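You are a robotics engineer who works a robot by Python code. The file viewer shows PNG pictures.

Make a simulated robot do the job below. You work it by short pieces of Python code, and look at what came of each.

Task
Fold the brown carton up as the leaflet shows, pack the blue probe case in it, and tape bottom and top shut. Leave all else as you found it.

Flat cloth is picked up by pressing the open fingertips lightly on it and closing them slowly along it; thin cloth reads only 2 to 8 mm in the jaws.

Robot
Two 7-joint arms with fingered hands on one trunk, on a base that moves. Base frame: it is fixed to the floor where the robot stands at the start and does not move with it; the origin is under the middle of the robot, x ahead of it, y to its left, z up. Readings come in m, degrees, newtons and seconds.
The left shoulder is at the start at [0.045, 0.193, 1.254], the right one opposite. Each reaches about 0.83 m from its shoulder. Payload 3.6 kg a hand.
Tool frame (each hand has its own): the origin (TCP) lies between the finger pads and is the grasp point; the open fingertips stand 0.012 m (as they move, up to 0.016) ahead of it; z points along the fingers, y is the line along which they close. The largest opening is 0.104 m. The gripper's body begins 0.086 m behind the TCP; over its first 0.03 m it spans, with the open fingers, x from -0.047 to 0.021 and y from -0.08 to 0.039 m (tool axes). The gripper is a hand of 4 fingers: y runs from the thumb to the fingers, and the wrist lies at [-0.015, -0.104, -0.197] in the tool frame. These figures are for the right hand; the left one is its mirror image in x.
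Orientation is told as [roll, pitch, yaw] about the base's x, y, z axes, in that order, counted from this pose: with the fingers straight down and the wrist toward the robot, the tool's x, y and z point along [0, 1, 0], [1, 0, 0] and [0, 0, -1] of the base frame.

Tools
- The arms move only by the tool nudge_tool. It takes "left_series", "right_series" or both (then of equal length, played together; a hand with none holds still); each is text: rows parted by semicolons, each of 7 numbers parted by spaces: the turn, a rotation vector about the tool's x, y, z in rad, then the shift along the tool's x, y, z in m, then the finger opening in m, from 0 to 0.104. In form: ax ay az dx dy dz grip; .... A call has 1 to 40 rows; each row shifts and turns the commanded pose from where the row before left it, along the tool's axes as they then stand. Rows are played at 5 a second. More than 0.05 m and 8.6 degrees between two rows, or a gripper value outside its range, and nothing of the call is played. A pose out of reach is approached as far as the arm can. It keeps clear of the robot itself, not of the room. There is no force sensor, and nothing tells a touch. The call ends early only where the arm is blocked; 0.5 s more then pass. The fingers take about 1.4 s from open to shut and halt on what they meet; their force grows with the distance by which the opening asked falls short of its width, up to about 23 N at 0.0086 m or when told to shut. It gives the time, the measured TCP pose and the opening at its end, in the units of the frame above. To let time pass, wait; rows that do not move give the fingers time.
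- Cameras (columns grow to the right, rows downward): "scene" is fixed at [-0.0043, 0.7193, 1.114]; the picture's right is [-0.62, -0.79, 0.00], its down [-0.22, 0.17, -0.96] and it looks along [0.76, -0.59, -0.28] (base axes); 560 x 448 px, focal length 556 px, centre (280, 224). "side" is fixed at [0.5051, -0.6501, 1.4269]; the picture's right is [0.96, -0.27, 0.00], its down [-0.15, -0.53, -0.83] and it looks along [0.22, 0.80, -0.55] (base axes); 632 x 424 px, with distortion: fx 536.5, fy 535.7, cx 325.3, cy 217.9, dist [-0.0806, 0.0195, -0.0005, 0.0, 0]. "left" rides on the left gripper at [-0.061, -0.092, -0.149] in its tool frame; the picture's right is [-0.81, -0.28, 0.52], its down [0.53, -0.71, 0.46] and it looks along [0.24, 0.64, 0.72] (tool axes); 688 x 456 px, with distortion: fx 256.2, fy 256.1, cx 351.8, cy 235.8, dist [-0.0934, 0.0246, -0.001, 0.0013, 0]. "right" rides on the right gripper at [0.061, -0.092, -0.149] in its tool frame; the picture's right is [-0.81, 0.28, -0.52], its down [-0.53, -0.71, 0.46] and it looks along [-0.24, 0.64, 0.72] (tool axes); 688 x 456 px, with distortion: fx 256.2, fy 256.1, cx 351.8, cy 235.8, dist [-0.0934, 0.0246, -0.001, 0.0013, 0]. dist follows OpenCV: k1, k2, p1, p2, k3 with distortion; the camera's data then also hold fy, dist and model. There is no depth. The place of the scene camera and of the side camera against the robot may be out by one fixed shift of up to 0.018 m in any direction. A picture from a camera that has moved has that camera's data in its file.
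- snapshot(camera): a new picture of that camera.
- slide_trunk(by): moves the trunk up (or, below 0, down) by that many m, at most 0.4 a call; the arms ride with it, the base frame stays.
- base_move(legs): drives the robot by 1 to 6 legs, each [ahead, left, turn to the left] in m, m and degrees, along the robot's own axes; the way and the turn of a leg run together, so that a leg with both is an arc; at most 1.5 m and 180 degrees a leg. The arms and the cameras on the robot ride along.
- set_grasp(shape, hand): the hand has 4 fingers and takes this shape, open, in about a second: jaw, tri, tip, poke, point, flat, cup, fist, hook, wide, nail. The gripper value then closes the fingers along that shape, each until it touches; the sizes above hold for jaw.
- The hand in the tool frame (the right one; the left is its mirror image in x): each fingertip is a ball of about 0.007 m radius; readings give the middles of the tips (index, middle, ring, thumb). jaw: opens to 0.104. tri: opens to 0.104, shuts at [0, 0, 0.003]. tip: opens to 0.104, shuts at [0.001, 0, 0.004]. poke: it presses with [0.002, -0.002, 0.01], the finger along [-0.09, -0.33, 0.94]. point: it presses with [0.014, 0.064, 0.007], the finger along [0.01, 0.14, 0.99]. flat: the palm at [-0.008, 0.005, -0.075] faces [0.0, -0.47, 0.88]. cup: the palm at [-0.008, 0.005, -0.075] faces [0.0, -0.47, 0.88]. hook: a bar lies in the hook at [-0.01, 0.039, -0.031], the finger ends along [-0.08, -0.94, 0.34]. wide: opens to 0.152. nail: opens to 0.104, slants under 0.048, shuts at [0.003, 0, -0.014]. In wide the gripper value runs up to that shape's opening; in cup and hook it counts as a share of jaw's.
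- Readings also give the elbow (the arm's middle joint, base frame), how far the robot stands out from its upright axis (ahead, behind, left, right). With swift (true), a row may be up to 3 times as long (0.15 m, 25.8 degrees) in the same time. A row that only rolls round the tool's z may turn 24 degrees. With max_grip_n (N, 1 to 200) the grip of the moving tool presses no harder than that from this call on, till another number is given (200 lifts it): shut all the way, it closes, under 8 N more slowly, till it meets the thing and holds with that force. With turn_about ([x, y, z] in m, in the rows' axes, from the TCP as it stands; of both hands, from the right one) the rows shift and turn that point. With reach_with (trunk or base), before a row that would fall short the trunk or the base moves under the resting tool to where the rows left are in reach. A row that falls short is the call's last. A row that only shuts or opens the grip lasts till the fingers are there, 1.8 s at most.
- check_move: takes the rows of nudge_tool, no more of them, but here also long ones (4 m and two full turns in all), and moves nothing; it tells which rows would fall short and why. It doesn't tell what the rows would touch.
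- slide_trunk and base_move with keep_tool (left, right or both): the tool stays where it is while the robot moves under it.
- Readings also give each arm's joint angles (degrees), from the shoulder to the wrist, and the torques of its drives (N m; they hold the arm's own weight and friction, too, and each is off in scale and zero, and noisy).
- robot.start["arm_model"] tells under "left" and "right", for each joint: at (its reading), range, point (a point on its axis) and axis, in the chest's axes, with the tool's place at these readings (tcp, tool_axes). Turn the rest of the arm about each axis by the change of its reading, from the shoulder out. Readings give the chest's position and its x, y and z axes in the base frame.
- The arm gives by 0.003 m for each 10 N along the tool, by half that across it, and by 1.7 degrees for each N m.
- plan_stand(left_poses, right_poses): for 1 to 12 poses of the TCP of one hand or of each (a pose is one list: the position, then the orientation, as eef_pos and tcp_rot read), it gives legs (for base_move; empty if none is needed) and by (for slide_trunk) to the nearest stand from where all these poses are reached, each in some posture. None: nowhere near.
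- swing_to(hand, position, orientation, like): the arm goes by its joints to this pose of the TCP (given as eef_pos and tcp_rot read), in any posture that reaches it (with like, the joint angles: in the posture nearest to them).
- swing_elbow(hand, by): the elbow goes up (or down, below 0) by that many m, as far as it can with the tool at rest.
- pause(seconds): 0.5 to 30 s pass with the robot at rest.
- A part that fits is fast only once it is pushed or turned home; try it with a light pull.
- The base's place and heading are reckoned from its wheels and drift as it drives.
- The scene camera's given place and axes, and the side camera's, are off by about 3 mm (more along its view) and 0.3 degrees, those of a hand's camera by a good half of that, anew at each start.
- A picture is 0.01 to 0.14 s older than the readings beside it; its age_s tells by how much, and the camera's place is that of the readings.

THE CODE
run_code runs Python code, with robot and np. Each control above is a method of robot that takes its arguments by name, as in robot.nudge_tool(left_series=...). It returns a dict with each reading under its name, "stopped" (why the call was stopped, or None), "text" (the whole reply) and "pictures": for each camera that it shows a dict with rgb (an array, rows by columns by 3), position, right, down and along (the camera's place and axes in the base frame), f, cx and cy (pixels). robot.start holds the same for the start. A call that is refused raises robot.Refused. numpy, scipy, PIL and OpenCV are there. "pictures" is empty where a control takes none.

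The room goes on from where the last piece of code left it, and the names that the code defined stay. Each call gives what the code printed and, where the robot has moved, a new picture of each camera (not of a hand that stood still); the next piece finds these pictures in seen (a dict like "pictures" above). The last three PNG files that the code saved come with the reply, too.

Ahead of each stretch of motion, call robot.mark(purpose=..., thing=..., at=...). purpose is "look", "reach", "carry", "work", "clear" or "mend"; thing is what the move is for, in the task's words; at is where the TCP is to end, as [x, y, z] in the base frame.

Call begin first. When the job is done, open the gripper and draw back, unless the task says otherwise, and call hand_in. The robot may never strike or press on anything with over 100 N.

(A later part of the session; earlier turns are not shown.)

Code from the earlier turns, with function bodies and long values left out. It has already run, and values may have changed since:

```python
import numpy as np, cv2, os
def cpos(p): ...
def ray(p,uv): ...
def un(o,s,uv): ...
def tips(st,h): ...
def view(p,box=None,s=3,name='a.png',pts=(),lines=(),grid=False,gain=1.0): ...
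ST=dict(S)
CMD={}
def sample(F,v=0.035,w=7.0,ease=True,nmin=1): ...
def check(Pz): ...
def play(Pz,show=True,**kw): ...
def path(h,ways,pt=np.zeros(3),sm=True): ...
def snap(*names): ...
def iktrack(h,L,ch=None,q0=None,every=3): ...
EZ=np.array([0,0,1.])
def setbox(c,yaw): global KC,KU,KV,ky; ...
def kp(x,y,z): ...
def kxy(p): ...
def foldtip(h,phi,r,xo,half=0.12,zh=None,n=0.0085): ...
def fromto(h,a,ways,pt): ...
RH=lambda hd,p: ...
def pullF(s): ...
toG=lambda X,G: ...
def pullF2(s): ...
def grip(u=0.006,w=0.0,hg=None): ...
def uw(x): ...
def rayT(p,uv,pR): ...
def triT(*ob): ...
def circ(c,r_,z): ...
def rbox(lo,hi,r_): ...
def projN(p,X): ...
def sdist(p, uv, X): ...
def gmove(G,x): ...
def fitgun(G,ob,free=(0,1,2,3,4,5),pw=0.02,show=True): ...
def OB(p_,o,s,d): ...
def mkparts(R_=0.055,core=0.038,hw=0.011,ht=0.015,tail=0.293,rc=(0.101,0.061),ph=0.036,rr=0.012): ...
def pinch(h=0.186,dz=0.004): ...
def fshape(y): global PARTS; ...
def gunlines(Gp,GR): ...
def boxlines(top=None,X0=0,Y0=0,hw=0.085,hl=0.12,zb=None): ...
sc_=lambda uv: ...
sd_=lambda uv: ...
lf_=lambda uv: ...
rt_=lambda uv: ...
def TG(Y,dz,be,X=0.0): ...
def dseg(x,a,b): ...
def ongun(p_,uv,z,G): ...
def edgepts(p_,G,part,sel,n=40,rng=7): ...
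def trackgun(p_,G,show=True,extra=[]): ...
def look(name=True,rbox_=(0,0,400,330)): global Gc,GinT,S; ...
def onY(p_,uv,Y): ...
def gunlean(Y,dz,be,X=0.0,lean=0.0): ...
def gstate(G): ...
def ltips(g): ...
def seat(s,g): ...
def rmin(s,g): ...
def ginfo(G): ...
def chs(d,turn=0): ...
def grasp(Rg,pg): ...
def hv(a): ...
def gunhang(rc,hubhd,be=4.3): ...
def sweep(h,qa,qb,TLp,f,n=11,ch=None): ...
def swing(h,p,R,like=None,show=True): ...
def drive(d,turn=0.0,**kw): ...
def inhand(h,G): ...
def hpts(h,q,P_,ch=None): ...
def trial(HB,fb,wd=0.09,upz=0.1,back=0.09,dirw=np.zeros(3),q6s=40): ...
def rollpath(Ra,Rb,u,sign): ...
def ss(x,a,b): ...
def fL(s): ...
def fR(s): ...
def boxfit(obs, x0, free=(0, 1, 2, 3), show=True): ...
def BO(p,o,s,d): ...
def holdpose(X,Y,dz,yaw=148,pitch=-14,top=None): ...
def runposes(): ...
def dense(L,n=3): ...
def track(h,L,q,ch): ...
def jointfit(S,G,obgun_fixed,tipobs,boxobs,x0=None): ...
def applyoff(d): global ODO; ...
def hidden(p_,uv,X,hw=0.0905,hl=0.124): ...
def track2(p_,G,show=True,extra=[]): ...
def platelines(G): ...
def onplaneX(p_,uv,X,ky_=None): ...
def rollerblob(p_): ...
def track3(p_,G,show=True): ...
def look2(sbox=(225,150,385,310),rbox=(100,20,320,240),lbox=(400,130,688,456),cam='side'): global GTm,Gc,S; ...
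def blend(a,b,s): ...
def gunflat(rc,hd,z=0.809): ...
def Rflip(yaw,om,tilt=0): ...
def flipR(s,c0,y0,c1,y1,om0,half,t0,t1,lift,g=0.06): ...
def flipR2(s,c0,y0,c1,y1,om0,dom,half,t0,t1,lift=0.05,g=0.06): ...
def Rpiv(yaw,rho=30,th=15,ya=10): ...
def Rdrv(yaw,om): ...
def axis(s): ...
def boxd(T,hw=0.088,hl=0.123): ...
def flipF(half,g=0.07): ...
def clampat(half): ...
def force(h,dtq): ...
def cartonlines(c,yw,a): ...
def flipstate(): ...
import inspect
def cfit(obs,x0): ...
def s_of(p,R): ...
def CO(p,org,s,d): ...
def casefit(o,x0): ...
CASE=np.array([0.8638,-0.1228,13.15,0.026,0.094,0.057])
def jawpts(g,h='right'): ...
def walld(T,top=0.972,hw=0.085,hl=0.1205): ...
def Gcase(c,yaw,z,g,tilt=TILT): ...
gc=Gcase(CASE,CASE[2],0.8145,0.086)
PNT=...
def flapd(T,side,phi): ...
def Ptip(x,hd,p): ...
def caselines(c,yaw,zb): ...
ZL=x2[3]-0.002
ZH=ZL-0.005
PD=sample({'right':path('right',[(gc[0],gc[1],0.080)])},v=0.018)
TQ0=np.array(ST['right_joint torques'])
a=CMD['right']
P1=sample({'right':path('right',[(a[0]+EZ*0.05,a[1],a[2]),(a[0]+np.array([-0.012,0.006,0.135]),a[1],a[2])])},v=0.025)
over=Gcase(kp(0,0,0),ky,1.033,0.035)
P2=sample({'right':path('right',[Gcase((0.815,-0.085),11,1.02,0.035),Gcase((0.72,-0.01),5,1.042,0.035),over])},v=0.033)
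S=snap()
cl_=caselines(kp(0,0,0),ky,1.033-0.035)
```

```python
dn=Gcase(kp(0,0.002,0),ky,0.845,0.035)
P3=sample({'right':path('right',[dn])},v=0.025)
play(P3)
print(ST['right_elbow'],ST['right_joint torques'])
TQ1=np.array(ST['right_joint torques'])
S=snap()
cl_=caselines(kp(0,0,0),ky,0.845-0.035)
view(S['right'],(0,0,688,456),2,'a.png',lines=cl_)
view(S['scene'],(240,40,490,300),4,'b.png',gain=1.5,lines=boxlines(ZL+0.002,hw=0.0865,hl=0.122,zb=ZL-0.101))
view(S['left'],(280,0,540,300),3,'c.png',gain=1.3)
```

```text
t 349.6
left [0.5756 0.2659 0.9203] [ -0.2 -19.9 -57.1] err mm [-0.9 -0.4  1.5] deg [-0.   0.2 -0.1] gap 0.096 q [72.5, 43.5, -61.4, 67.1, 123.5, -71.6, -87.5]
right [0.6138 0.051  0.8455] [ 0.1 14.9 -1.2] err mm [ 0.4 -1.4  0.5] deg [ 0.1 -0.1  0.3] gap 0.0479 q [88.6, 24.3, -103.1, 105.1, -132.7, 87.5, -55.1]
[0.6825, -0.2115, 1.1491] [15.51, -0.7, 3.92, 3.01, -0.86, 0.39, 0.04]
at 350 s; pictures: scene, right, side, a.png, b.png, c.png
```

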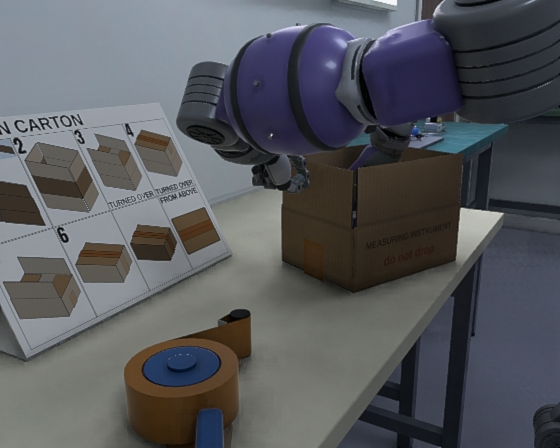

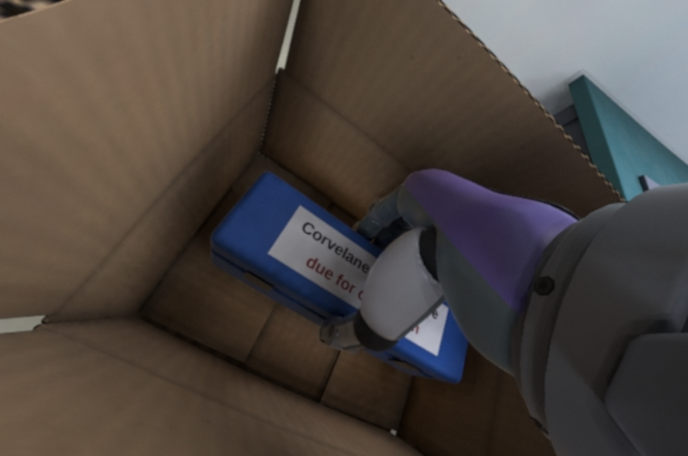

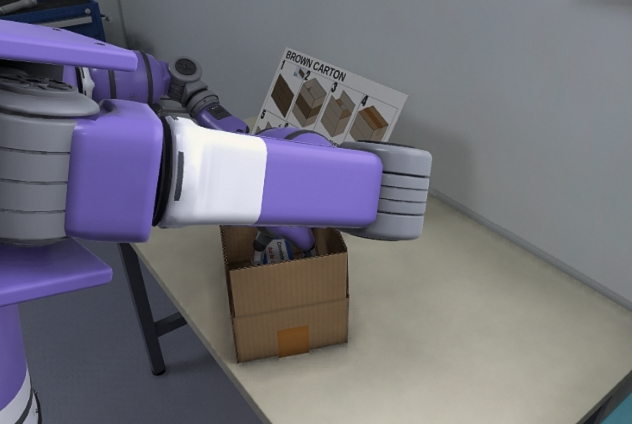

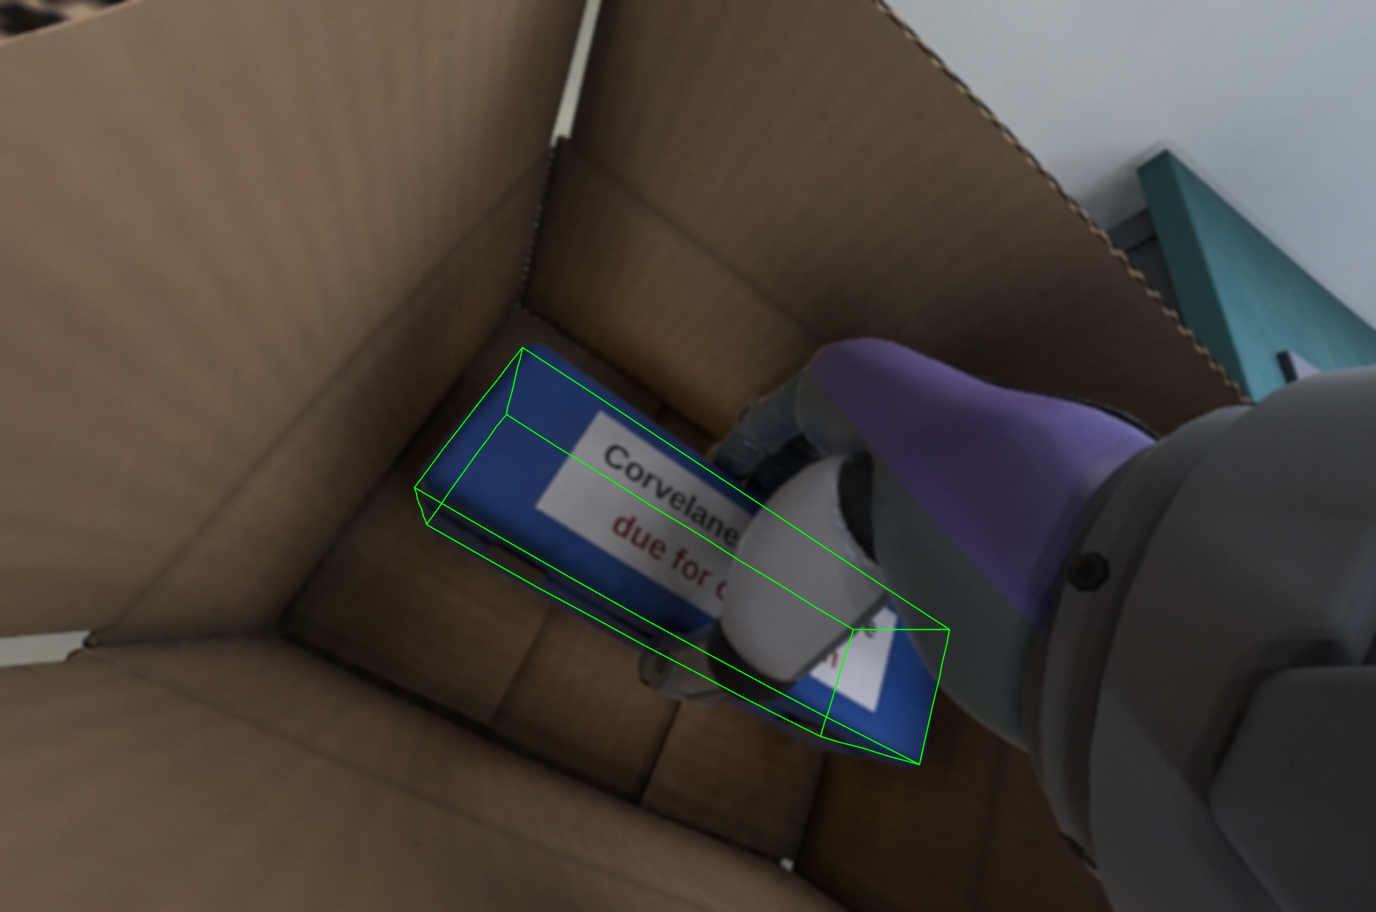

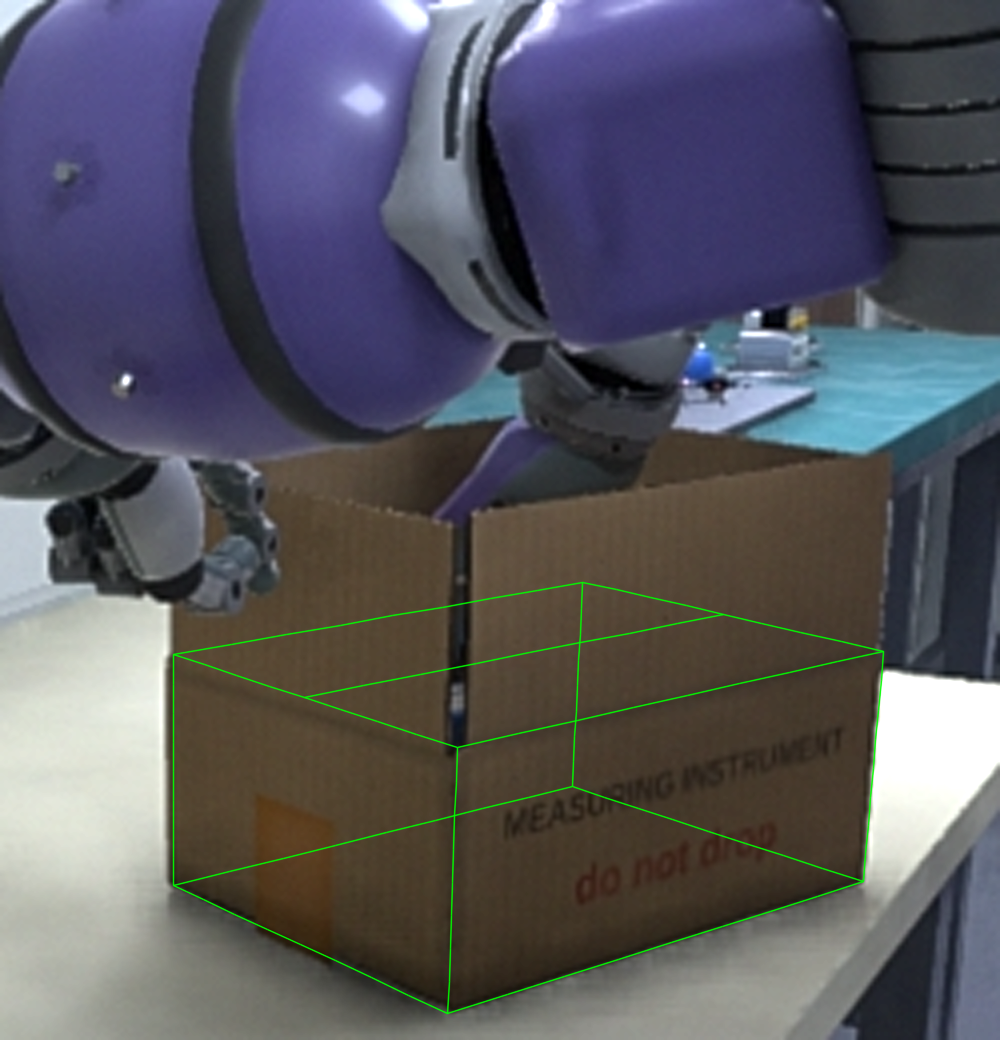

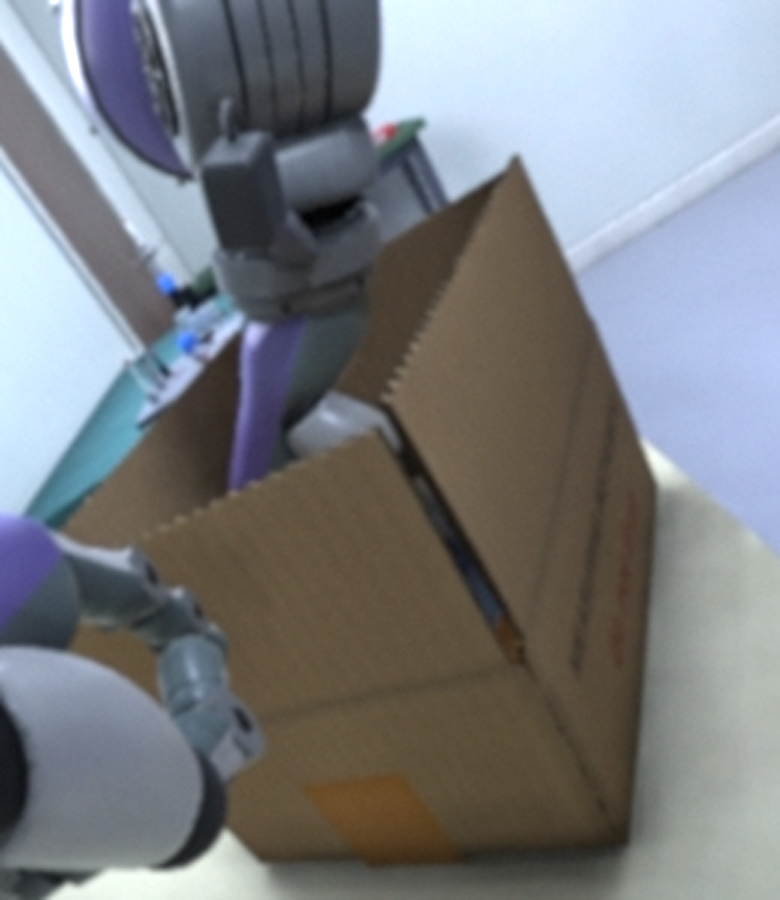

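```python
dn=Gcase(kp(0,0.002,0),ky,0.8205,0.035)
play(sample({'right':path('right',[dn])},v=0.007))
print(np.round(force('right',np.array(ST['right_joint torques'])-TQ1),1),ST['right_joint torques'])
S=snap()
cl_=caselines(kp(0,0,0),ky,0.7865)
view(S['right'],(100,100,520,456),3,'a.png',lines=cl_,gain=1.6)
view(S['scene'],(240,100,490,300),4,'b.png',gain=1.5)
```

```text
t 351.1
left [0.5752 0.2656 0.9202] [ -0.2 -19.9 -57.1] err mm [-1.3 -0.7  1.4] deg [-0.   0.2 -0.1] gap 0.096 q [72.4, 43.5, -61.5, 67.0, 123.5, -71.6, -87.6]
right [0.614  0.0522 0.8224] [ 0.  14.6 -1.3] err mm [ 0.6 -0.2  1.9] deg [-0.  -0.4  0.2] gap 0.0477 q [86.6, 23.2, -104.3, 102.0, -134.8, 85.3, -55.1]
[-0.4  2.1 -6.7] [13.15, -1.12, 3.13, 2.44, -0.56, 0.01, 0.07]
at 351 s; pictures: scene, right, side, a.png, b.png
```

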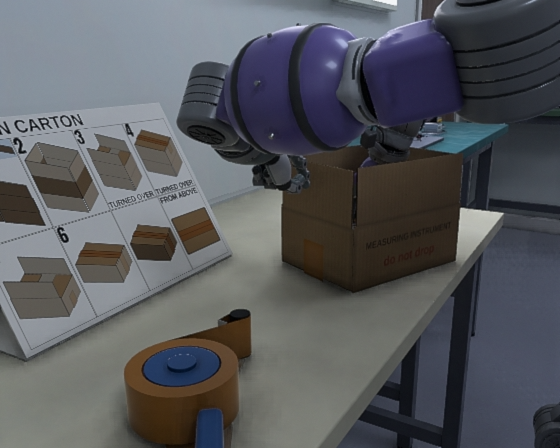

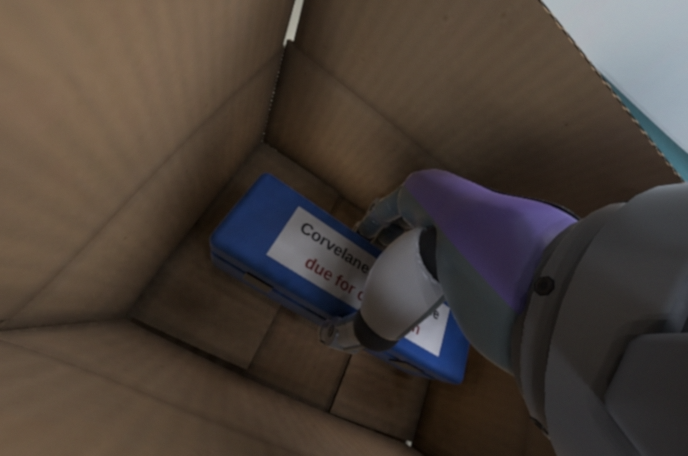

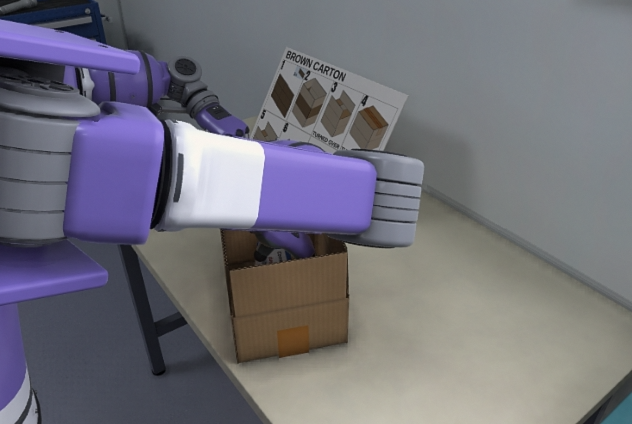

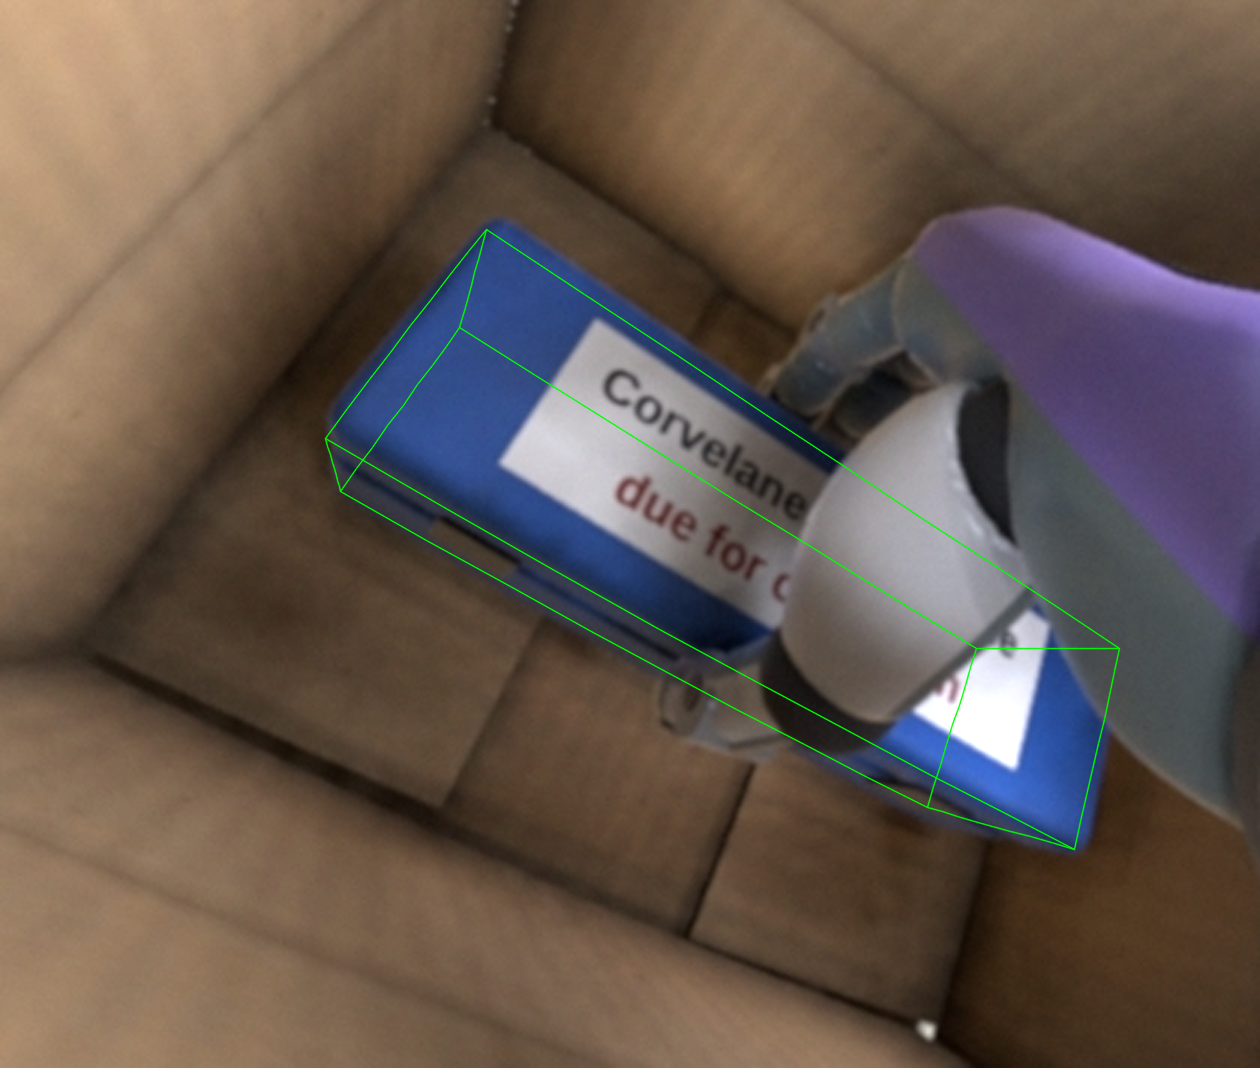

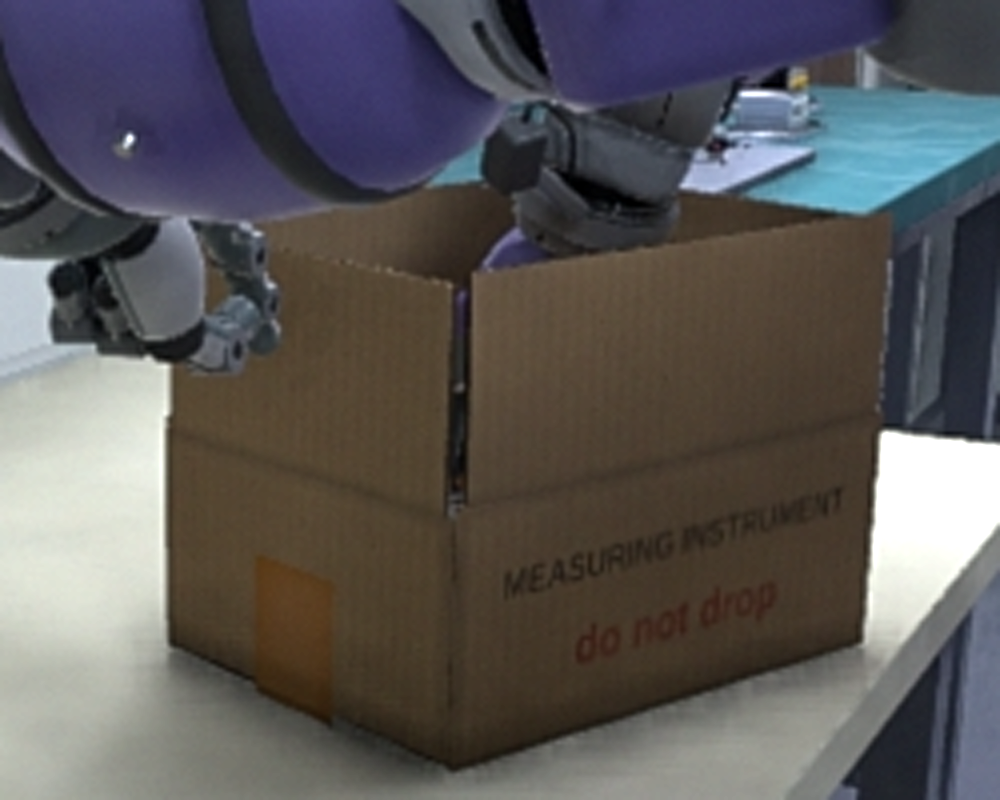

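```python
THB=np.array([0.0005,-0.060,0.002])
def Tth(x,hd,p,g=0.104): R=RH(hd,p);return (np.array(x)-R@THB,R,g)
X0=0.022
def shortR(ph,r=0.061): return Tth(foldtip('right',ph,r,X0,half=0.1205),90,-22+22*np.clip((ph-35)/72,0,1)**1.3)
def shortL(ph,r=0.061): return Ptip(foldtip('left',ph,r,-0.022,half=0.1205),-57,-20+20*ph/105)
a=CMD['right']
OP=[(a[0]+EZ*0.001,a[1],0.068)]
up=(a[0]+EZ*0.10+KU*0.001,a[1],0.068)
w1=(kp(0.004,-0.005,0.985),RH(18,8),0.074)
w2=(kp(0.014,-0.04,1.018),RH(52,-8),0.090)
w3=Tth(kp(X0,-0.140,0.992),82,-20)
w4=Tth(kp(X0,-0.147,ZH+0.064),90,-22)
fo=fromto('right',OP[0],[up,w1,w2,w3,w4],np.zeros(3))
lw=Ptip(kp(-0.022,0.147,ZH+0.064),-57,-20)
PO=sample({'right':fo,'left':path('left',[lw])},v=0.03,w=7.5)
for p,R,g in PO['right']: print(round(p[2],3),np.round(walld(p+jawpts(g)@R.T,top=0.97),3),end=' | ')
check(PO);qR=iktrack('right',PO['right'])
LR=[]
for ph in(0,15,30,45,60,75,90,100,110):
    p,R,g=shortR(ph);T=p+jawpts(g)@R.T;LR.append((p,R,g));pl,Rl,_=shortL(ph);TL=pl+PNT@Rl.T
    print(ph,'R-own',flapd(np.delete(T,3,0),'r',ph),'R-left',flapd(T,'l',ph),'far',flapd(T,'f',3),'near',flapd(T,'n',3),'L near',flapd(TL,'n',3),'L-R',round(np.linalg.norm(T[:,None]-TL[None],axis=2).min(),3),np.round(kxy(T[0])-[0,0,ZH],3))
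iktrack('right',LR,q0=qR,every=2)
```

```text
0.836 [0.015 7.   ] | 0.865 [0.014 7.   ] | 0.894 [0.014 7.   ] | 0.923 [0.012 7.   ] | 0.95 [0.014 5.   ] | 0.972 [0.02 5.  ] | 0.986 [0.021 2.   ] | 0.995 [0.024 2.   ] | 1.001 [0.029 2.   ] | 1.008 [0.035 2.   ] | 1.012 [0.042 2.   ] | 1.016 [0.04 3.  ] | 1.017 [0.031 3.   ] | 1.016 [0.022 3.   ] | 1.014 [0.018 3.   ] | 1.007 [0.014 3.   ] | 0.982 [0.015 3.   ] | 0.968 [0.017 3.   ] | 18 rows; check: right hand would fall short: row 13, 14 (row 13: joint 4 at its end (1 is at the shoulder); short by 0.009 m and 6.0 degrees; another posture of the arm reaches the last pose; with reach_with the robot looks for a place from which the rows are in reach)
left fingertips at the last pose, as now bent (base frame): [[0.592, 0.194, 0.944], [0.568, 0.279, 0.975], [0.579, 0.289, 0.979], [0.568, 0.224, 0.959]]
right fingertips at the last pose, as now bent (base frame): [[0.628, -0.015, 0.976], [0.645, -0.016, 0.976], [0.661, -0.018, 0.979], [0.632, -0.078, 0.951]]
right 0 [  88.   24. -103.  104. -133.   87.  -55.] err 0.0 elbow [ 0.68 -0.21  1.14] wrist [0.56 0.04 1.05]
right 3 [  96.   27.  -98.  113. -125.   94.  -57.] err 0.0 elbow [ 0.69 -0.22  1.19] wrist [0.56 0.03 1.14]
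right 6 [ 104.   33.  -99.  127. -129.   93.  -70.] err 0.0 elbow [ 0.71 -0.25  1.23] wrist [ 0.55 -0.01  1.19]
right 9 [ 108.   44. -103.  138. -141.   83.  -84.] err 0.0 elbow [ 0.71 -0.31  1.24] wrist [ 0.55 -0.07  1.2 ]
right 12 [ 108.   61. -107.  144. -152.   60. -104.] err 2.4 elbow [ 0.69 -0.4   1.24] wrist [ 0.58 -0.14  1.19]
right 15 [ 109.   78. -115.  139. -150.   24. -131.] err 0.0 elbow [ 0.64 -0.48  1.24] wrist [ 0.63 -0.2   1.16]
right 17 [ 106.   77. -121.  133. -153.   10. -139.] err 0.0 elbow [ 0.64 -0.48  1.24] wrist [ 0.64 -0.22  1.11]
0 R-own (0.013, 7) R-left (0.131, 0) far (0.026, 2) near (0.089, 0) L near (0.043, 9) L-R 0.158 [ 0.017 -0.018  0.104]
15 R-own (0.019, 7) R-left (0.093, 0) far (0.026, 2) near (0.089, 0) L near (0.032, 9) L-R 0.128 [ 0.017 -0.002  0.104]
30 R-own (0.023, 7) R-left (0.059, 0) far (0.024, 2) near (0.088, 9) L near (0.027, 9) L-R 0.102 [0.016 0.014 0.1  ]
45 R-own (0.026, 7) R-left (0.032, 0) far (0.022, 2) near (0.086, 9) L near (0.015, 10) L-R 0.077 [0.016 0.029 0.089]
60 R-own (0.027, 7) R-left (0.018, 0) far (0.017, 5) near (0.077, 18) L near (0.009, 10) L-R 0.055 [0.016 0.043 0.07 ]
75 R-own (0.027, 7) R-left (0.019, 1) far (0.014, 7) near (0.068, 18) L near (0.01, 10) L-R 0.044 [0.017 0.053 0.046]
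90 R-own (0.026, 7) R-left (0.011, 0) far (0.01, 7) near (0.058, 18) L near (0.011, 10) L-R 0.04 [0.017 0.059 0.02 ]
100 R-own (0.026, 7) R-left (0.003, 1) far (0.01, 13) near (0.05, 18) L near (0.012, 10) L-R 0.039 [0.017 0.06  0.001]
110 R-own (0.024, 7) R-left (-0.001, 0) far (0.009, 11) near (0.043, 18) L near (0.014, 10) L-R 0.039 [ 0.017  0.059 -0.015]
right 0 [ 101.   74. -115.  131. -156.   12. -134.] err 0.0 elbow [ 0.65 -0.46  1.23] wrist [ 0.64 -0.2   1.11]
right 2 [  97.   67. -110.  129. -159.   15. -130.] err 0.0 elbow [ 0.67 -0.43  1.22] wrist [ 0.64 -0.17  1.1 ]
right 4 [  99.   58. -112.  123. -154.   21. -130.] err 0.0 elbow [ 0.69 -0.39  1.21] wrist [ 0.65 -0.13  1.1 ]
right 6 [ 103.   47. -119.  116. -144.   26. -132.] err 0.0 elbow [ 0.7  -0.33  1.22] wrist [ 0.65 -0.08  1.08]
right 8 [ 105.   41. -123.  111. -138.   27. -134.] err 0.0 elbow [ 0.71 -0.29  1.22] wrist [ 0.65 -0.06  1.07]
at 351 s; pictures: scene, side
```

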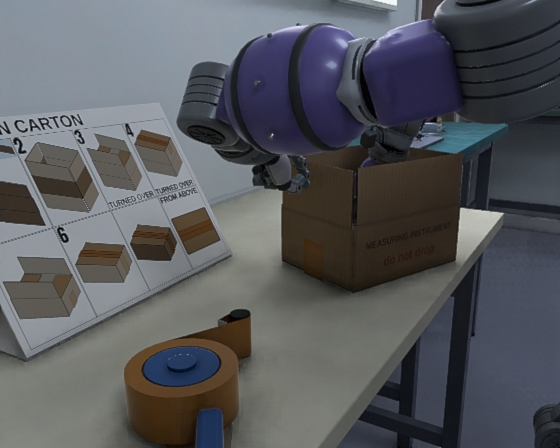

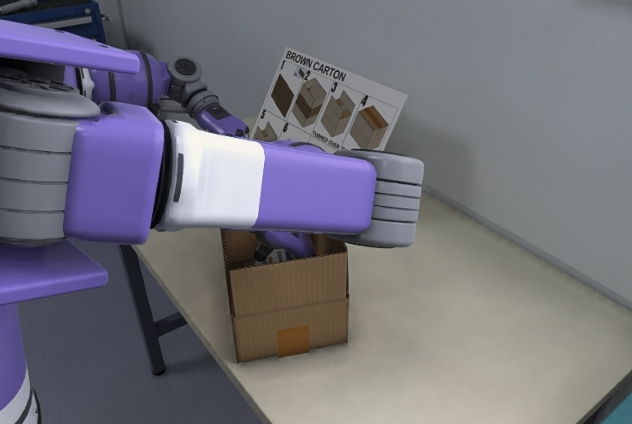

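```python
X0=0.020
def shortL(ph,r=0.061): return Ptip(foldtip('left',ph,r,-0.018,half=0.1205),-60,-20+20*ph/105)
w1=(kp(0.004,0.008,0.975),RH(20,9),0.074)
w2=(kp(0.014,0.005,1.006),RH(58,-2),0.088)
w2b=(kp(0.021,-0.045,1.014),RH(87,-14),0.102)
w3=Tth(kp(X0,-0.146,0.990),91,-21)
w4=Tth(kp(X0,-0.147,ZH+0.064),90,-22)
fo=fromto('right',OP[0],[up,w1,w2,w2b,w3,w4],np.zeros(3))
lw=Ptip(kp(-0.018,0.147,ZH+0.064),-60,-20)
PO=sample({'right':fo,'left':path('left',[lw])},v=0.03,w=7.5)
for (p,R,g),(pl,Rl,_) in zip(PO['right'],PO['left']):
    T=p+jawpts(g)@R.T;print(round(p[2],3),np.round(walld(T,top=0.97),3),round(np.linalg.norm(T[:,None]-(pl+PNT@Rl.T)[None],axis=2).min(),2),end=' | ')
FS=sample({'right':lambda s:shortR(110*s),'left':lambda s:shortL(110*s)},v=0.016,w=5)
check({h:PO[h]+FS[h] for h in PO});qR=iktrack('right',PO['right'])
```

```text
0.836 [0.015 7.   ] 0.1 | 0.866 [0.014 7.   ] 0.11 | 0.896 [0.014 7.   ] 0.13 | 0.926 [0.012 7.   ] 0.15 | 0.949 [0.013 5.   ] 0.15 | 0.966 [0.014 5.   ] 0.15 | 0.977 [0.019 2.   ] 0.14 | 0.985 [0.017 2.   ] 0.14 | 0.991 [0.019 2.   ] 0.14 | 0.996 [0.023 2.   ] 0.13 | 1.001 [0.029 2.   ] 0.13 | 1.006 [0.035 2.   ] 0.14 | 1.009 [0.041 2.   ] 0.14 | 1.01 [0.046 3.   ] 0.15 | 1.012 [0.033 3.   ] 0.16 | 1.014 [0.019 3.   ] 0.17 | 1.01 [0.017 3.   ] 0.2 | 0.982 [0.017 3.   ] 0.19 | 0.968 [0.017 3.   ] 0.19 | 29 rows; check: every row is in reach
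left fingertips at the last pose, as now bent (base frame): [[0.593, 0.107, 0.867], [0.582, 0.178, 0.927], [0.594, 0.187, 0.932], [0.575, 0.132, 0.895]]
right fingertips at the last pose, as now bent (base frame): [[0.628, 0.078, 0.864], [0.645, 0.077, 0.864], [0.661, 0.076, 0.868], [0.632, 0.01, 0.865]]
right 0 [  88.   24. -103.  104. -133.   87.  -55.] err 0.0 elbow [ 0.68 -0.21  1.14] wrist [0.56 0.04 1.05]
right 3 [  96.   27.  -98.  113. -125.   94.  -58.] err 0.0 elbow [ 0.69 -0.22  1.19] wrist [0.56 0.04 1.14]
right 6 [ 104.   31.  -99.  123. -128.   90.  -74.] err 0.0 elbow [ 0.7  -0.24  1.23] wrist [0.55 0.01 1.19]
right 9 [ 107.   39. -101.  129. -135.   77.  -92.] err 0.0 elbow [ 0.71 -0.28  1.24] wrist [ 0.57 -0.03  1.2 ]
right 12 [ 109.   51. -104.  134. -139.   57. -112.] err 0.0 elbow [ 0.7  -0.35  1.25] wrist [ 0.59 -0.09  1.19]
right 15 [ 112.   69. -113.  136. -132.   27. -143.] err 0.0 elbow [ 0.67 -0.44  1.25] wrist [ 0.64 -0.16  1.18]
right 18 [  98.   78. -112.  133. -145.   11. -147.] err 0.0 elbow [ 0.64 -0.48  1.23] wrist [ 0.64 -0.22  1.11]
at 351 s; pictures: scene, side
```

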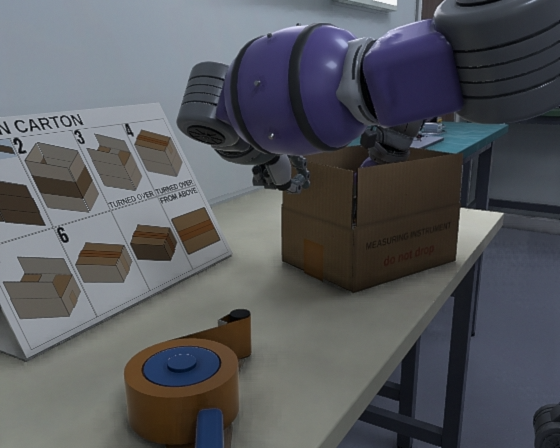

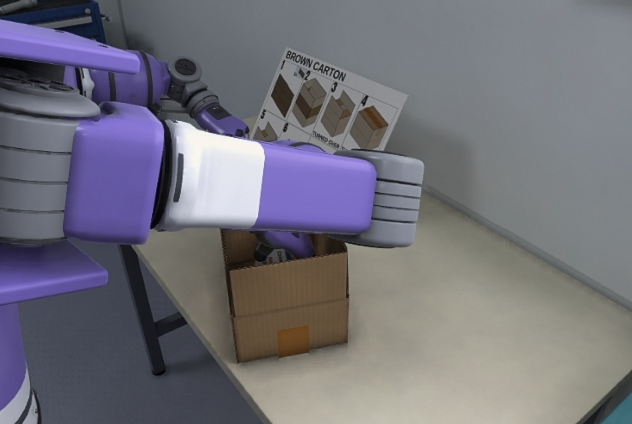

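```python
robot.mark(purpose='clear',thing='blue probe case',at=[float(v) for v in up[0]])
play({'right':[(a[0],a[1],0.068)]},show=False);print(ST['right_opening'] if 'right_opening' in ST else '',np.round(ST['right_fingertips'],3).tolist())
robot.mark(purpose='reach',thing='short top flaps of the carton',at=[float(v) for v in w4[0]])
play(PO)
S=snap()
for h in('left','right'): print(h,np.round([kxy(x)-[0,0,ZH] for x in tips(ST,h)],3).tolist())
Ln=boxlines(ZL+0.002,hw=0.0865,hl=0.122,zb=ZL-0.101)
view(S['right'],(100,100,520,456),3,'a.png',lines=boxlines(ZL,hw=0.0865,hl=0.122,zb=ZL-0.103),gain=1.3)
view(S['scene'],(240,80,490,300),4,'b.png',gain=1.5,lines=Ln)
view(S['left'],(280,0,540,320),3,'c.png',gain=1.3,lines=boxlines(ZL,hw=0.0865,hl=0.122,zb=ZL-0.103))
TQ={h:np.array(ST[h+'_joint torques']) for h in('left','right')}
```

```text
[[0.006, 0.041, 0.003], [-0.011, 0.041, 0.004], [-0.027, 0.042, 0.0], [-0.0, -0.043, 0.003]]
t 356.7
left [0.5803 0.2507 0.9233] [ -0.2 -19.9 -61.5] err mm [-1.4 -2.   1.7] deg [-0.   0.2 -0.1] gap 0.096 q [73.6, 41.0, -61.7, 65.8, 122.8, -74.7, -88.8]
right [ 0.6304 -0.0465  0.9685] [  0.  -22.   88.8] err mm [-0.3 -0.3  0.9] deg [ 0.  -0.   0.3] gap 0.0988 q [97.2, 78.2, -111.4, 133.3, -145.3, 11.3, -147.3]
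left [[-0.021, 0.146, 0.065], [-0.042, 0.232, 0.096], [-0.031, 0.241, 0.099], [-0.043, 0.177, 0.08]]
right [[0.013, -0.037, 0.109], [0.03, -0.036, 0.107], [0.047, -0.037, 0.112], [0.02, -0.146, 0.065]]
at 357 s; pictures: scene, right, left, side, a.png, b.png, c.png
```

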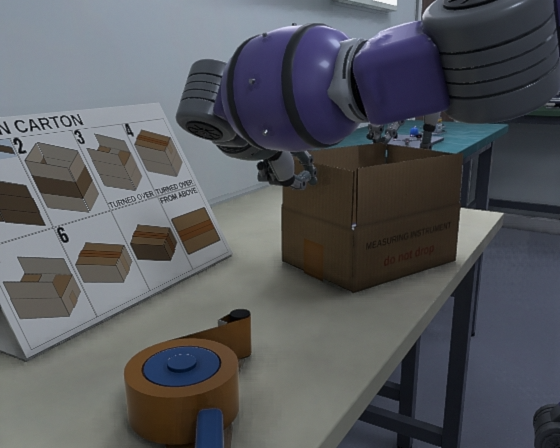

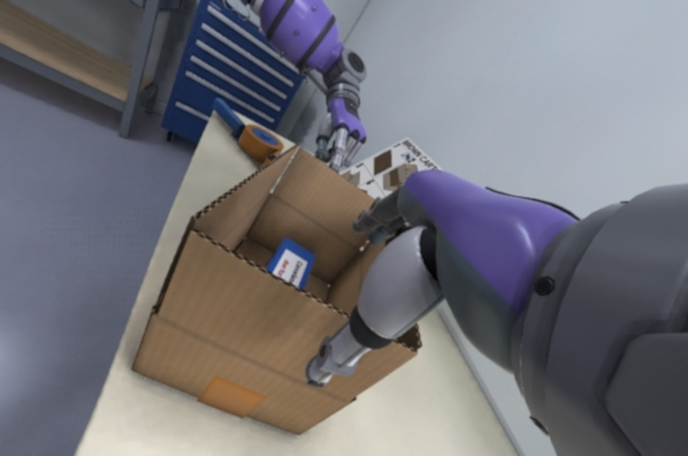

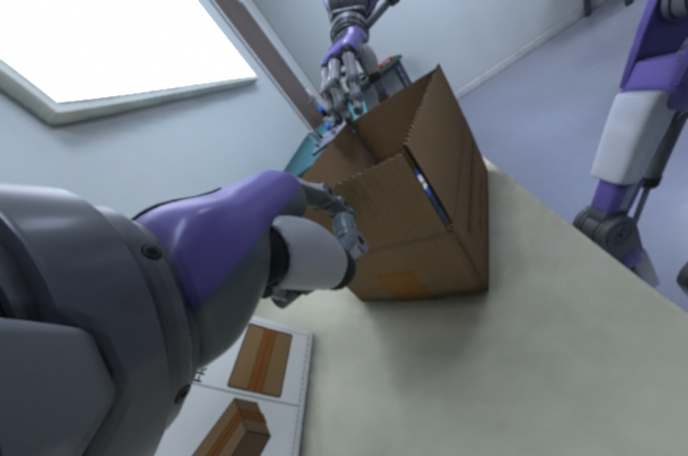

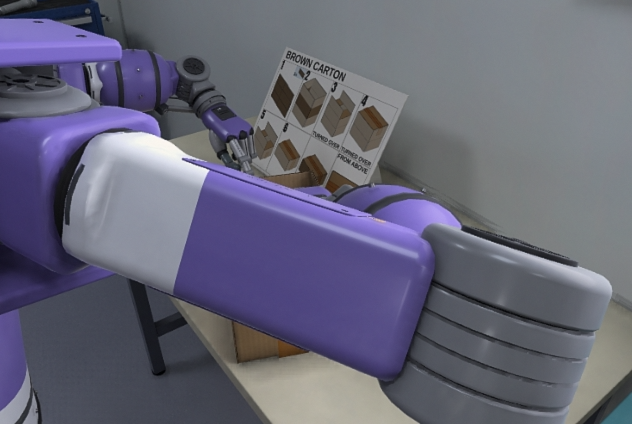

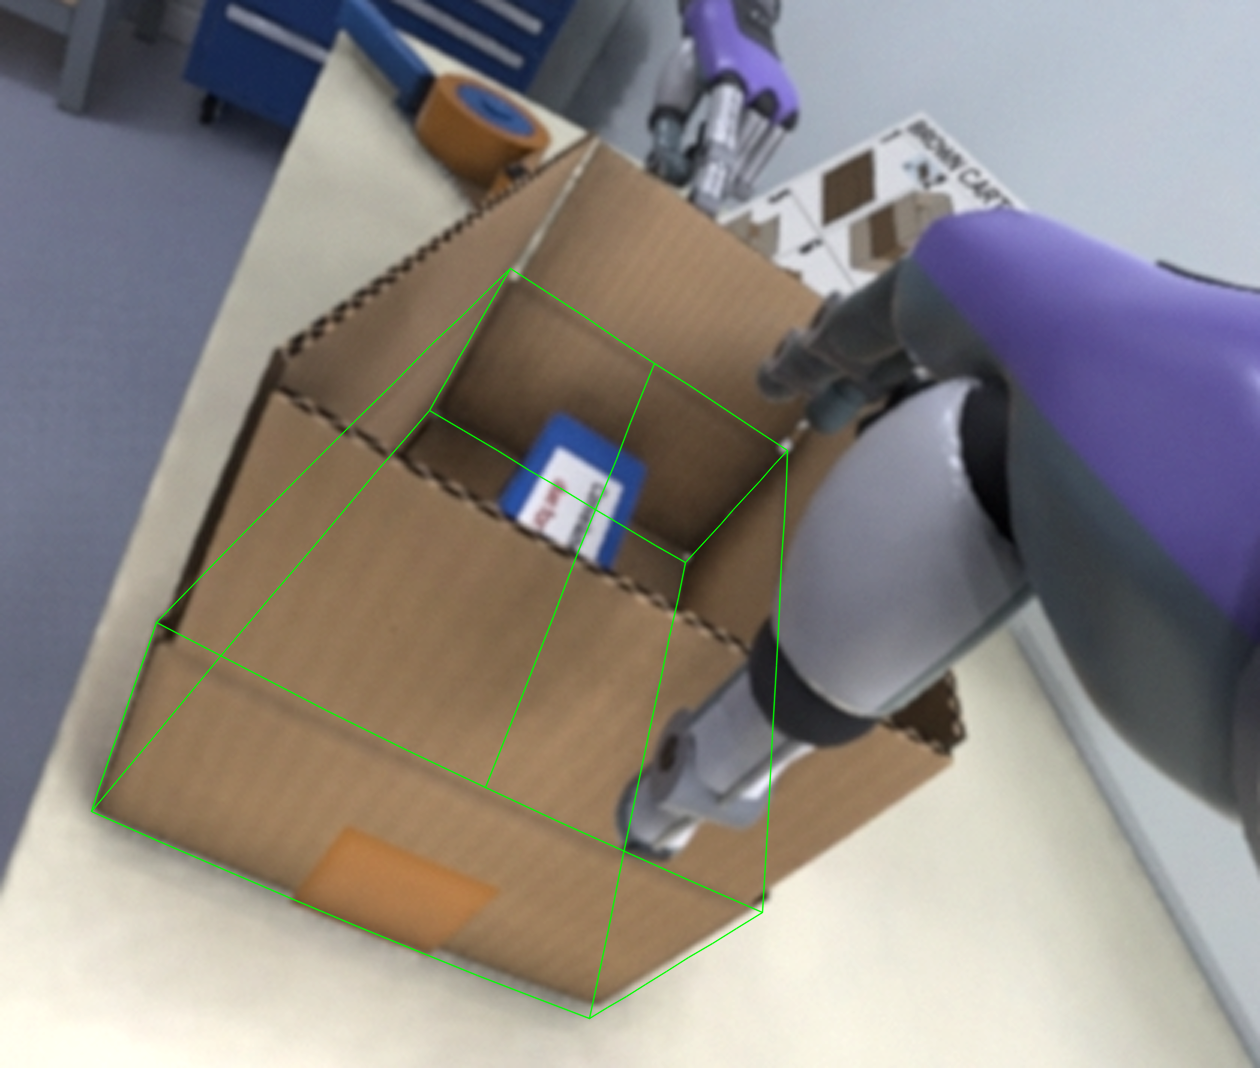

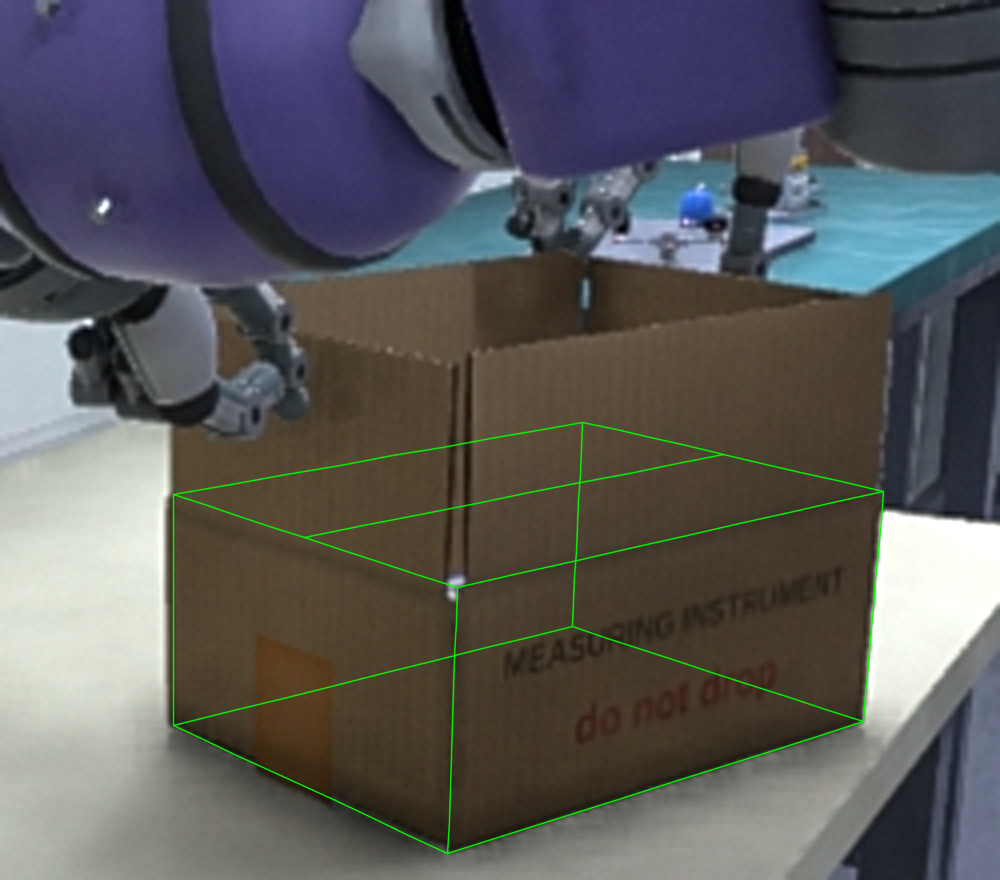

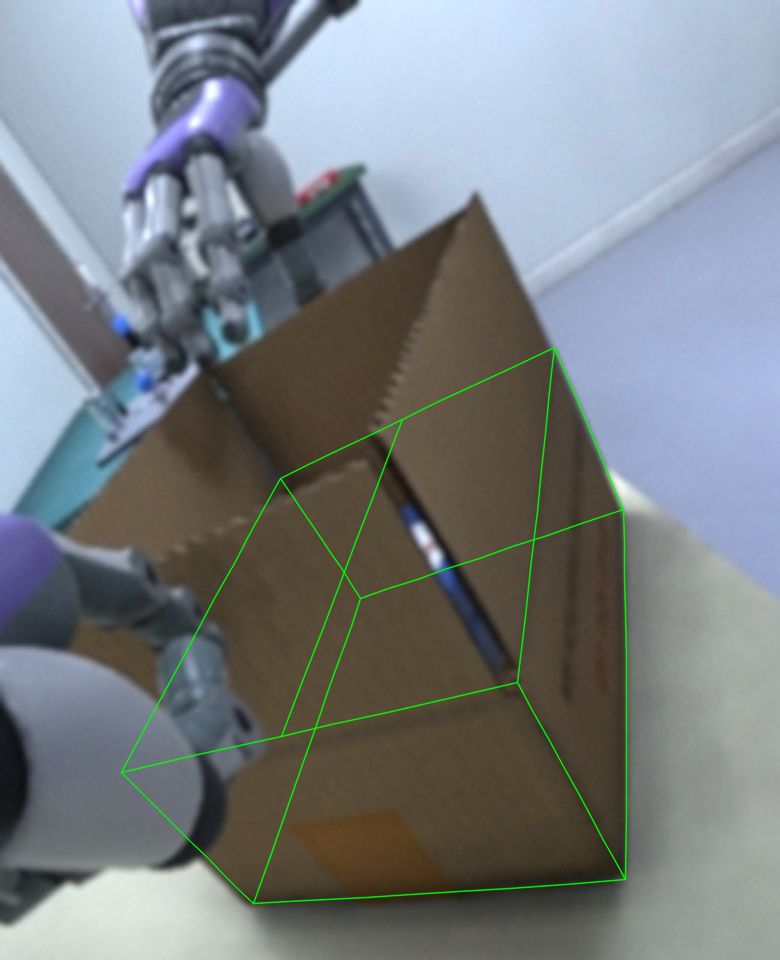

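```python
view(S['right'],(170,200,230,260),14,'a.png',gain=1.4);view(S['right'],(385,315,435,365),14,'b.png',gain=1.4);view(S['left'],(385,125,465,240),9,'c.png',gain=1.6)
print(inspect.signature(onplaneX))
def onY(p,uv,y):
    v=ray(p,uv);c=cpos(p);t=(y-(c-KC)@KV)/(v@KV);return np.round(kxy(c+t*v),4)
for n,uv in{'short near':(277,391),'long near':(280,350),'short far':(952,757),'long far':(965,738),'hinge near':(158,640),'hinge far':(768,893)}.items(): print(n,onY(S['right'],un((100,100),3,uv),-0.1205))
for n,uv in{'short near':(366,458),'long near':(372,432),'hinge':(512,678)}.items(): print(n,onY(S['left'],un((280,0),3,uv),0.1205))
```

```text
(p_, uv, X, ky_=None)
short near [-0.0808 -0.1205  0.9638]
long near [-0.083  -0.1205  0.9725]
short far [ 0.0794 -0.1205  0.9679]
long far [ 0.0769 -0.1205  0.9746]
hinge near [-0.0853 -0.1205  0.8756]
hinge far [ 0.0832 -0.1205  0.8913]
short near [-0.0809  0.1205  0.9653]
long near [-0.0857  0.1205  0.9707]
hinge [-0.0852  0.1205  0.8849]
at 357 s; pictures: a.png, b.png, c.png
```

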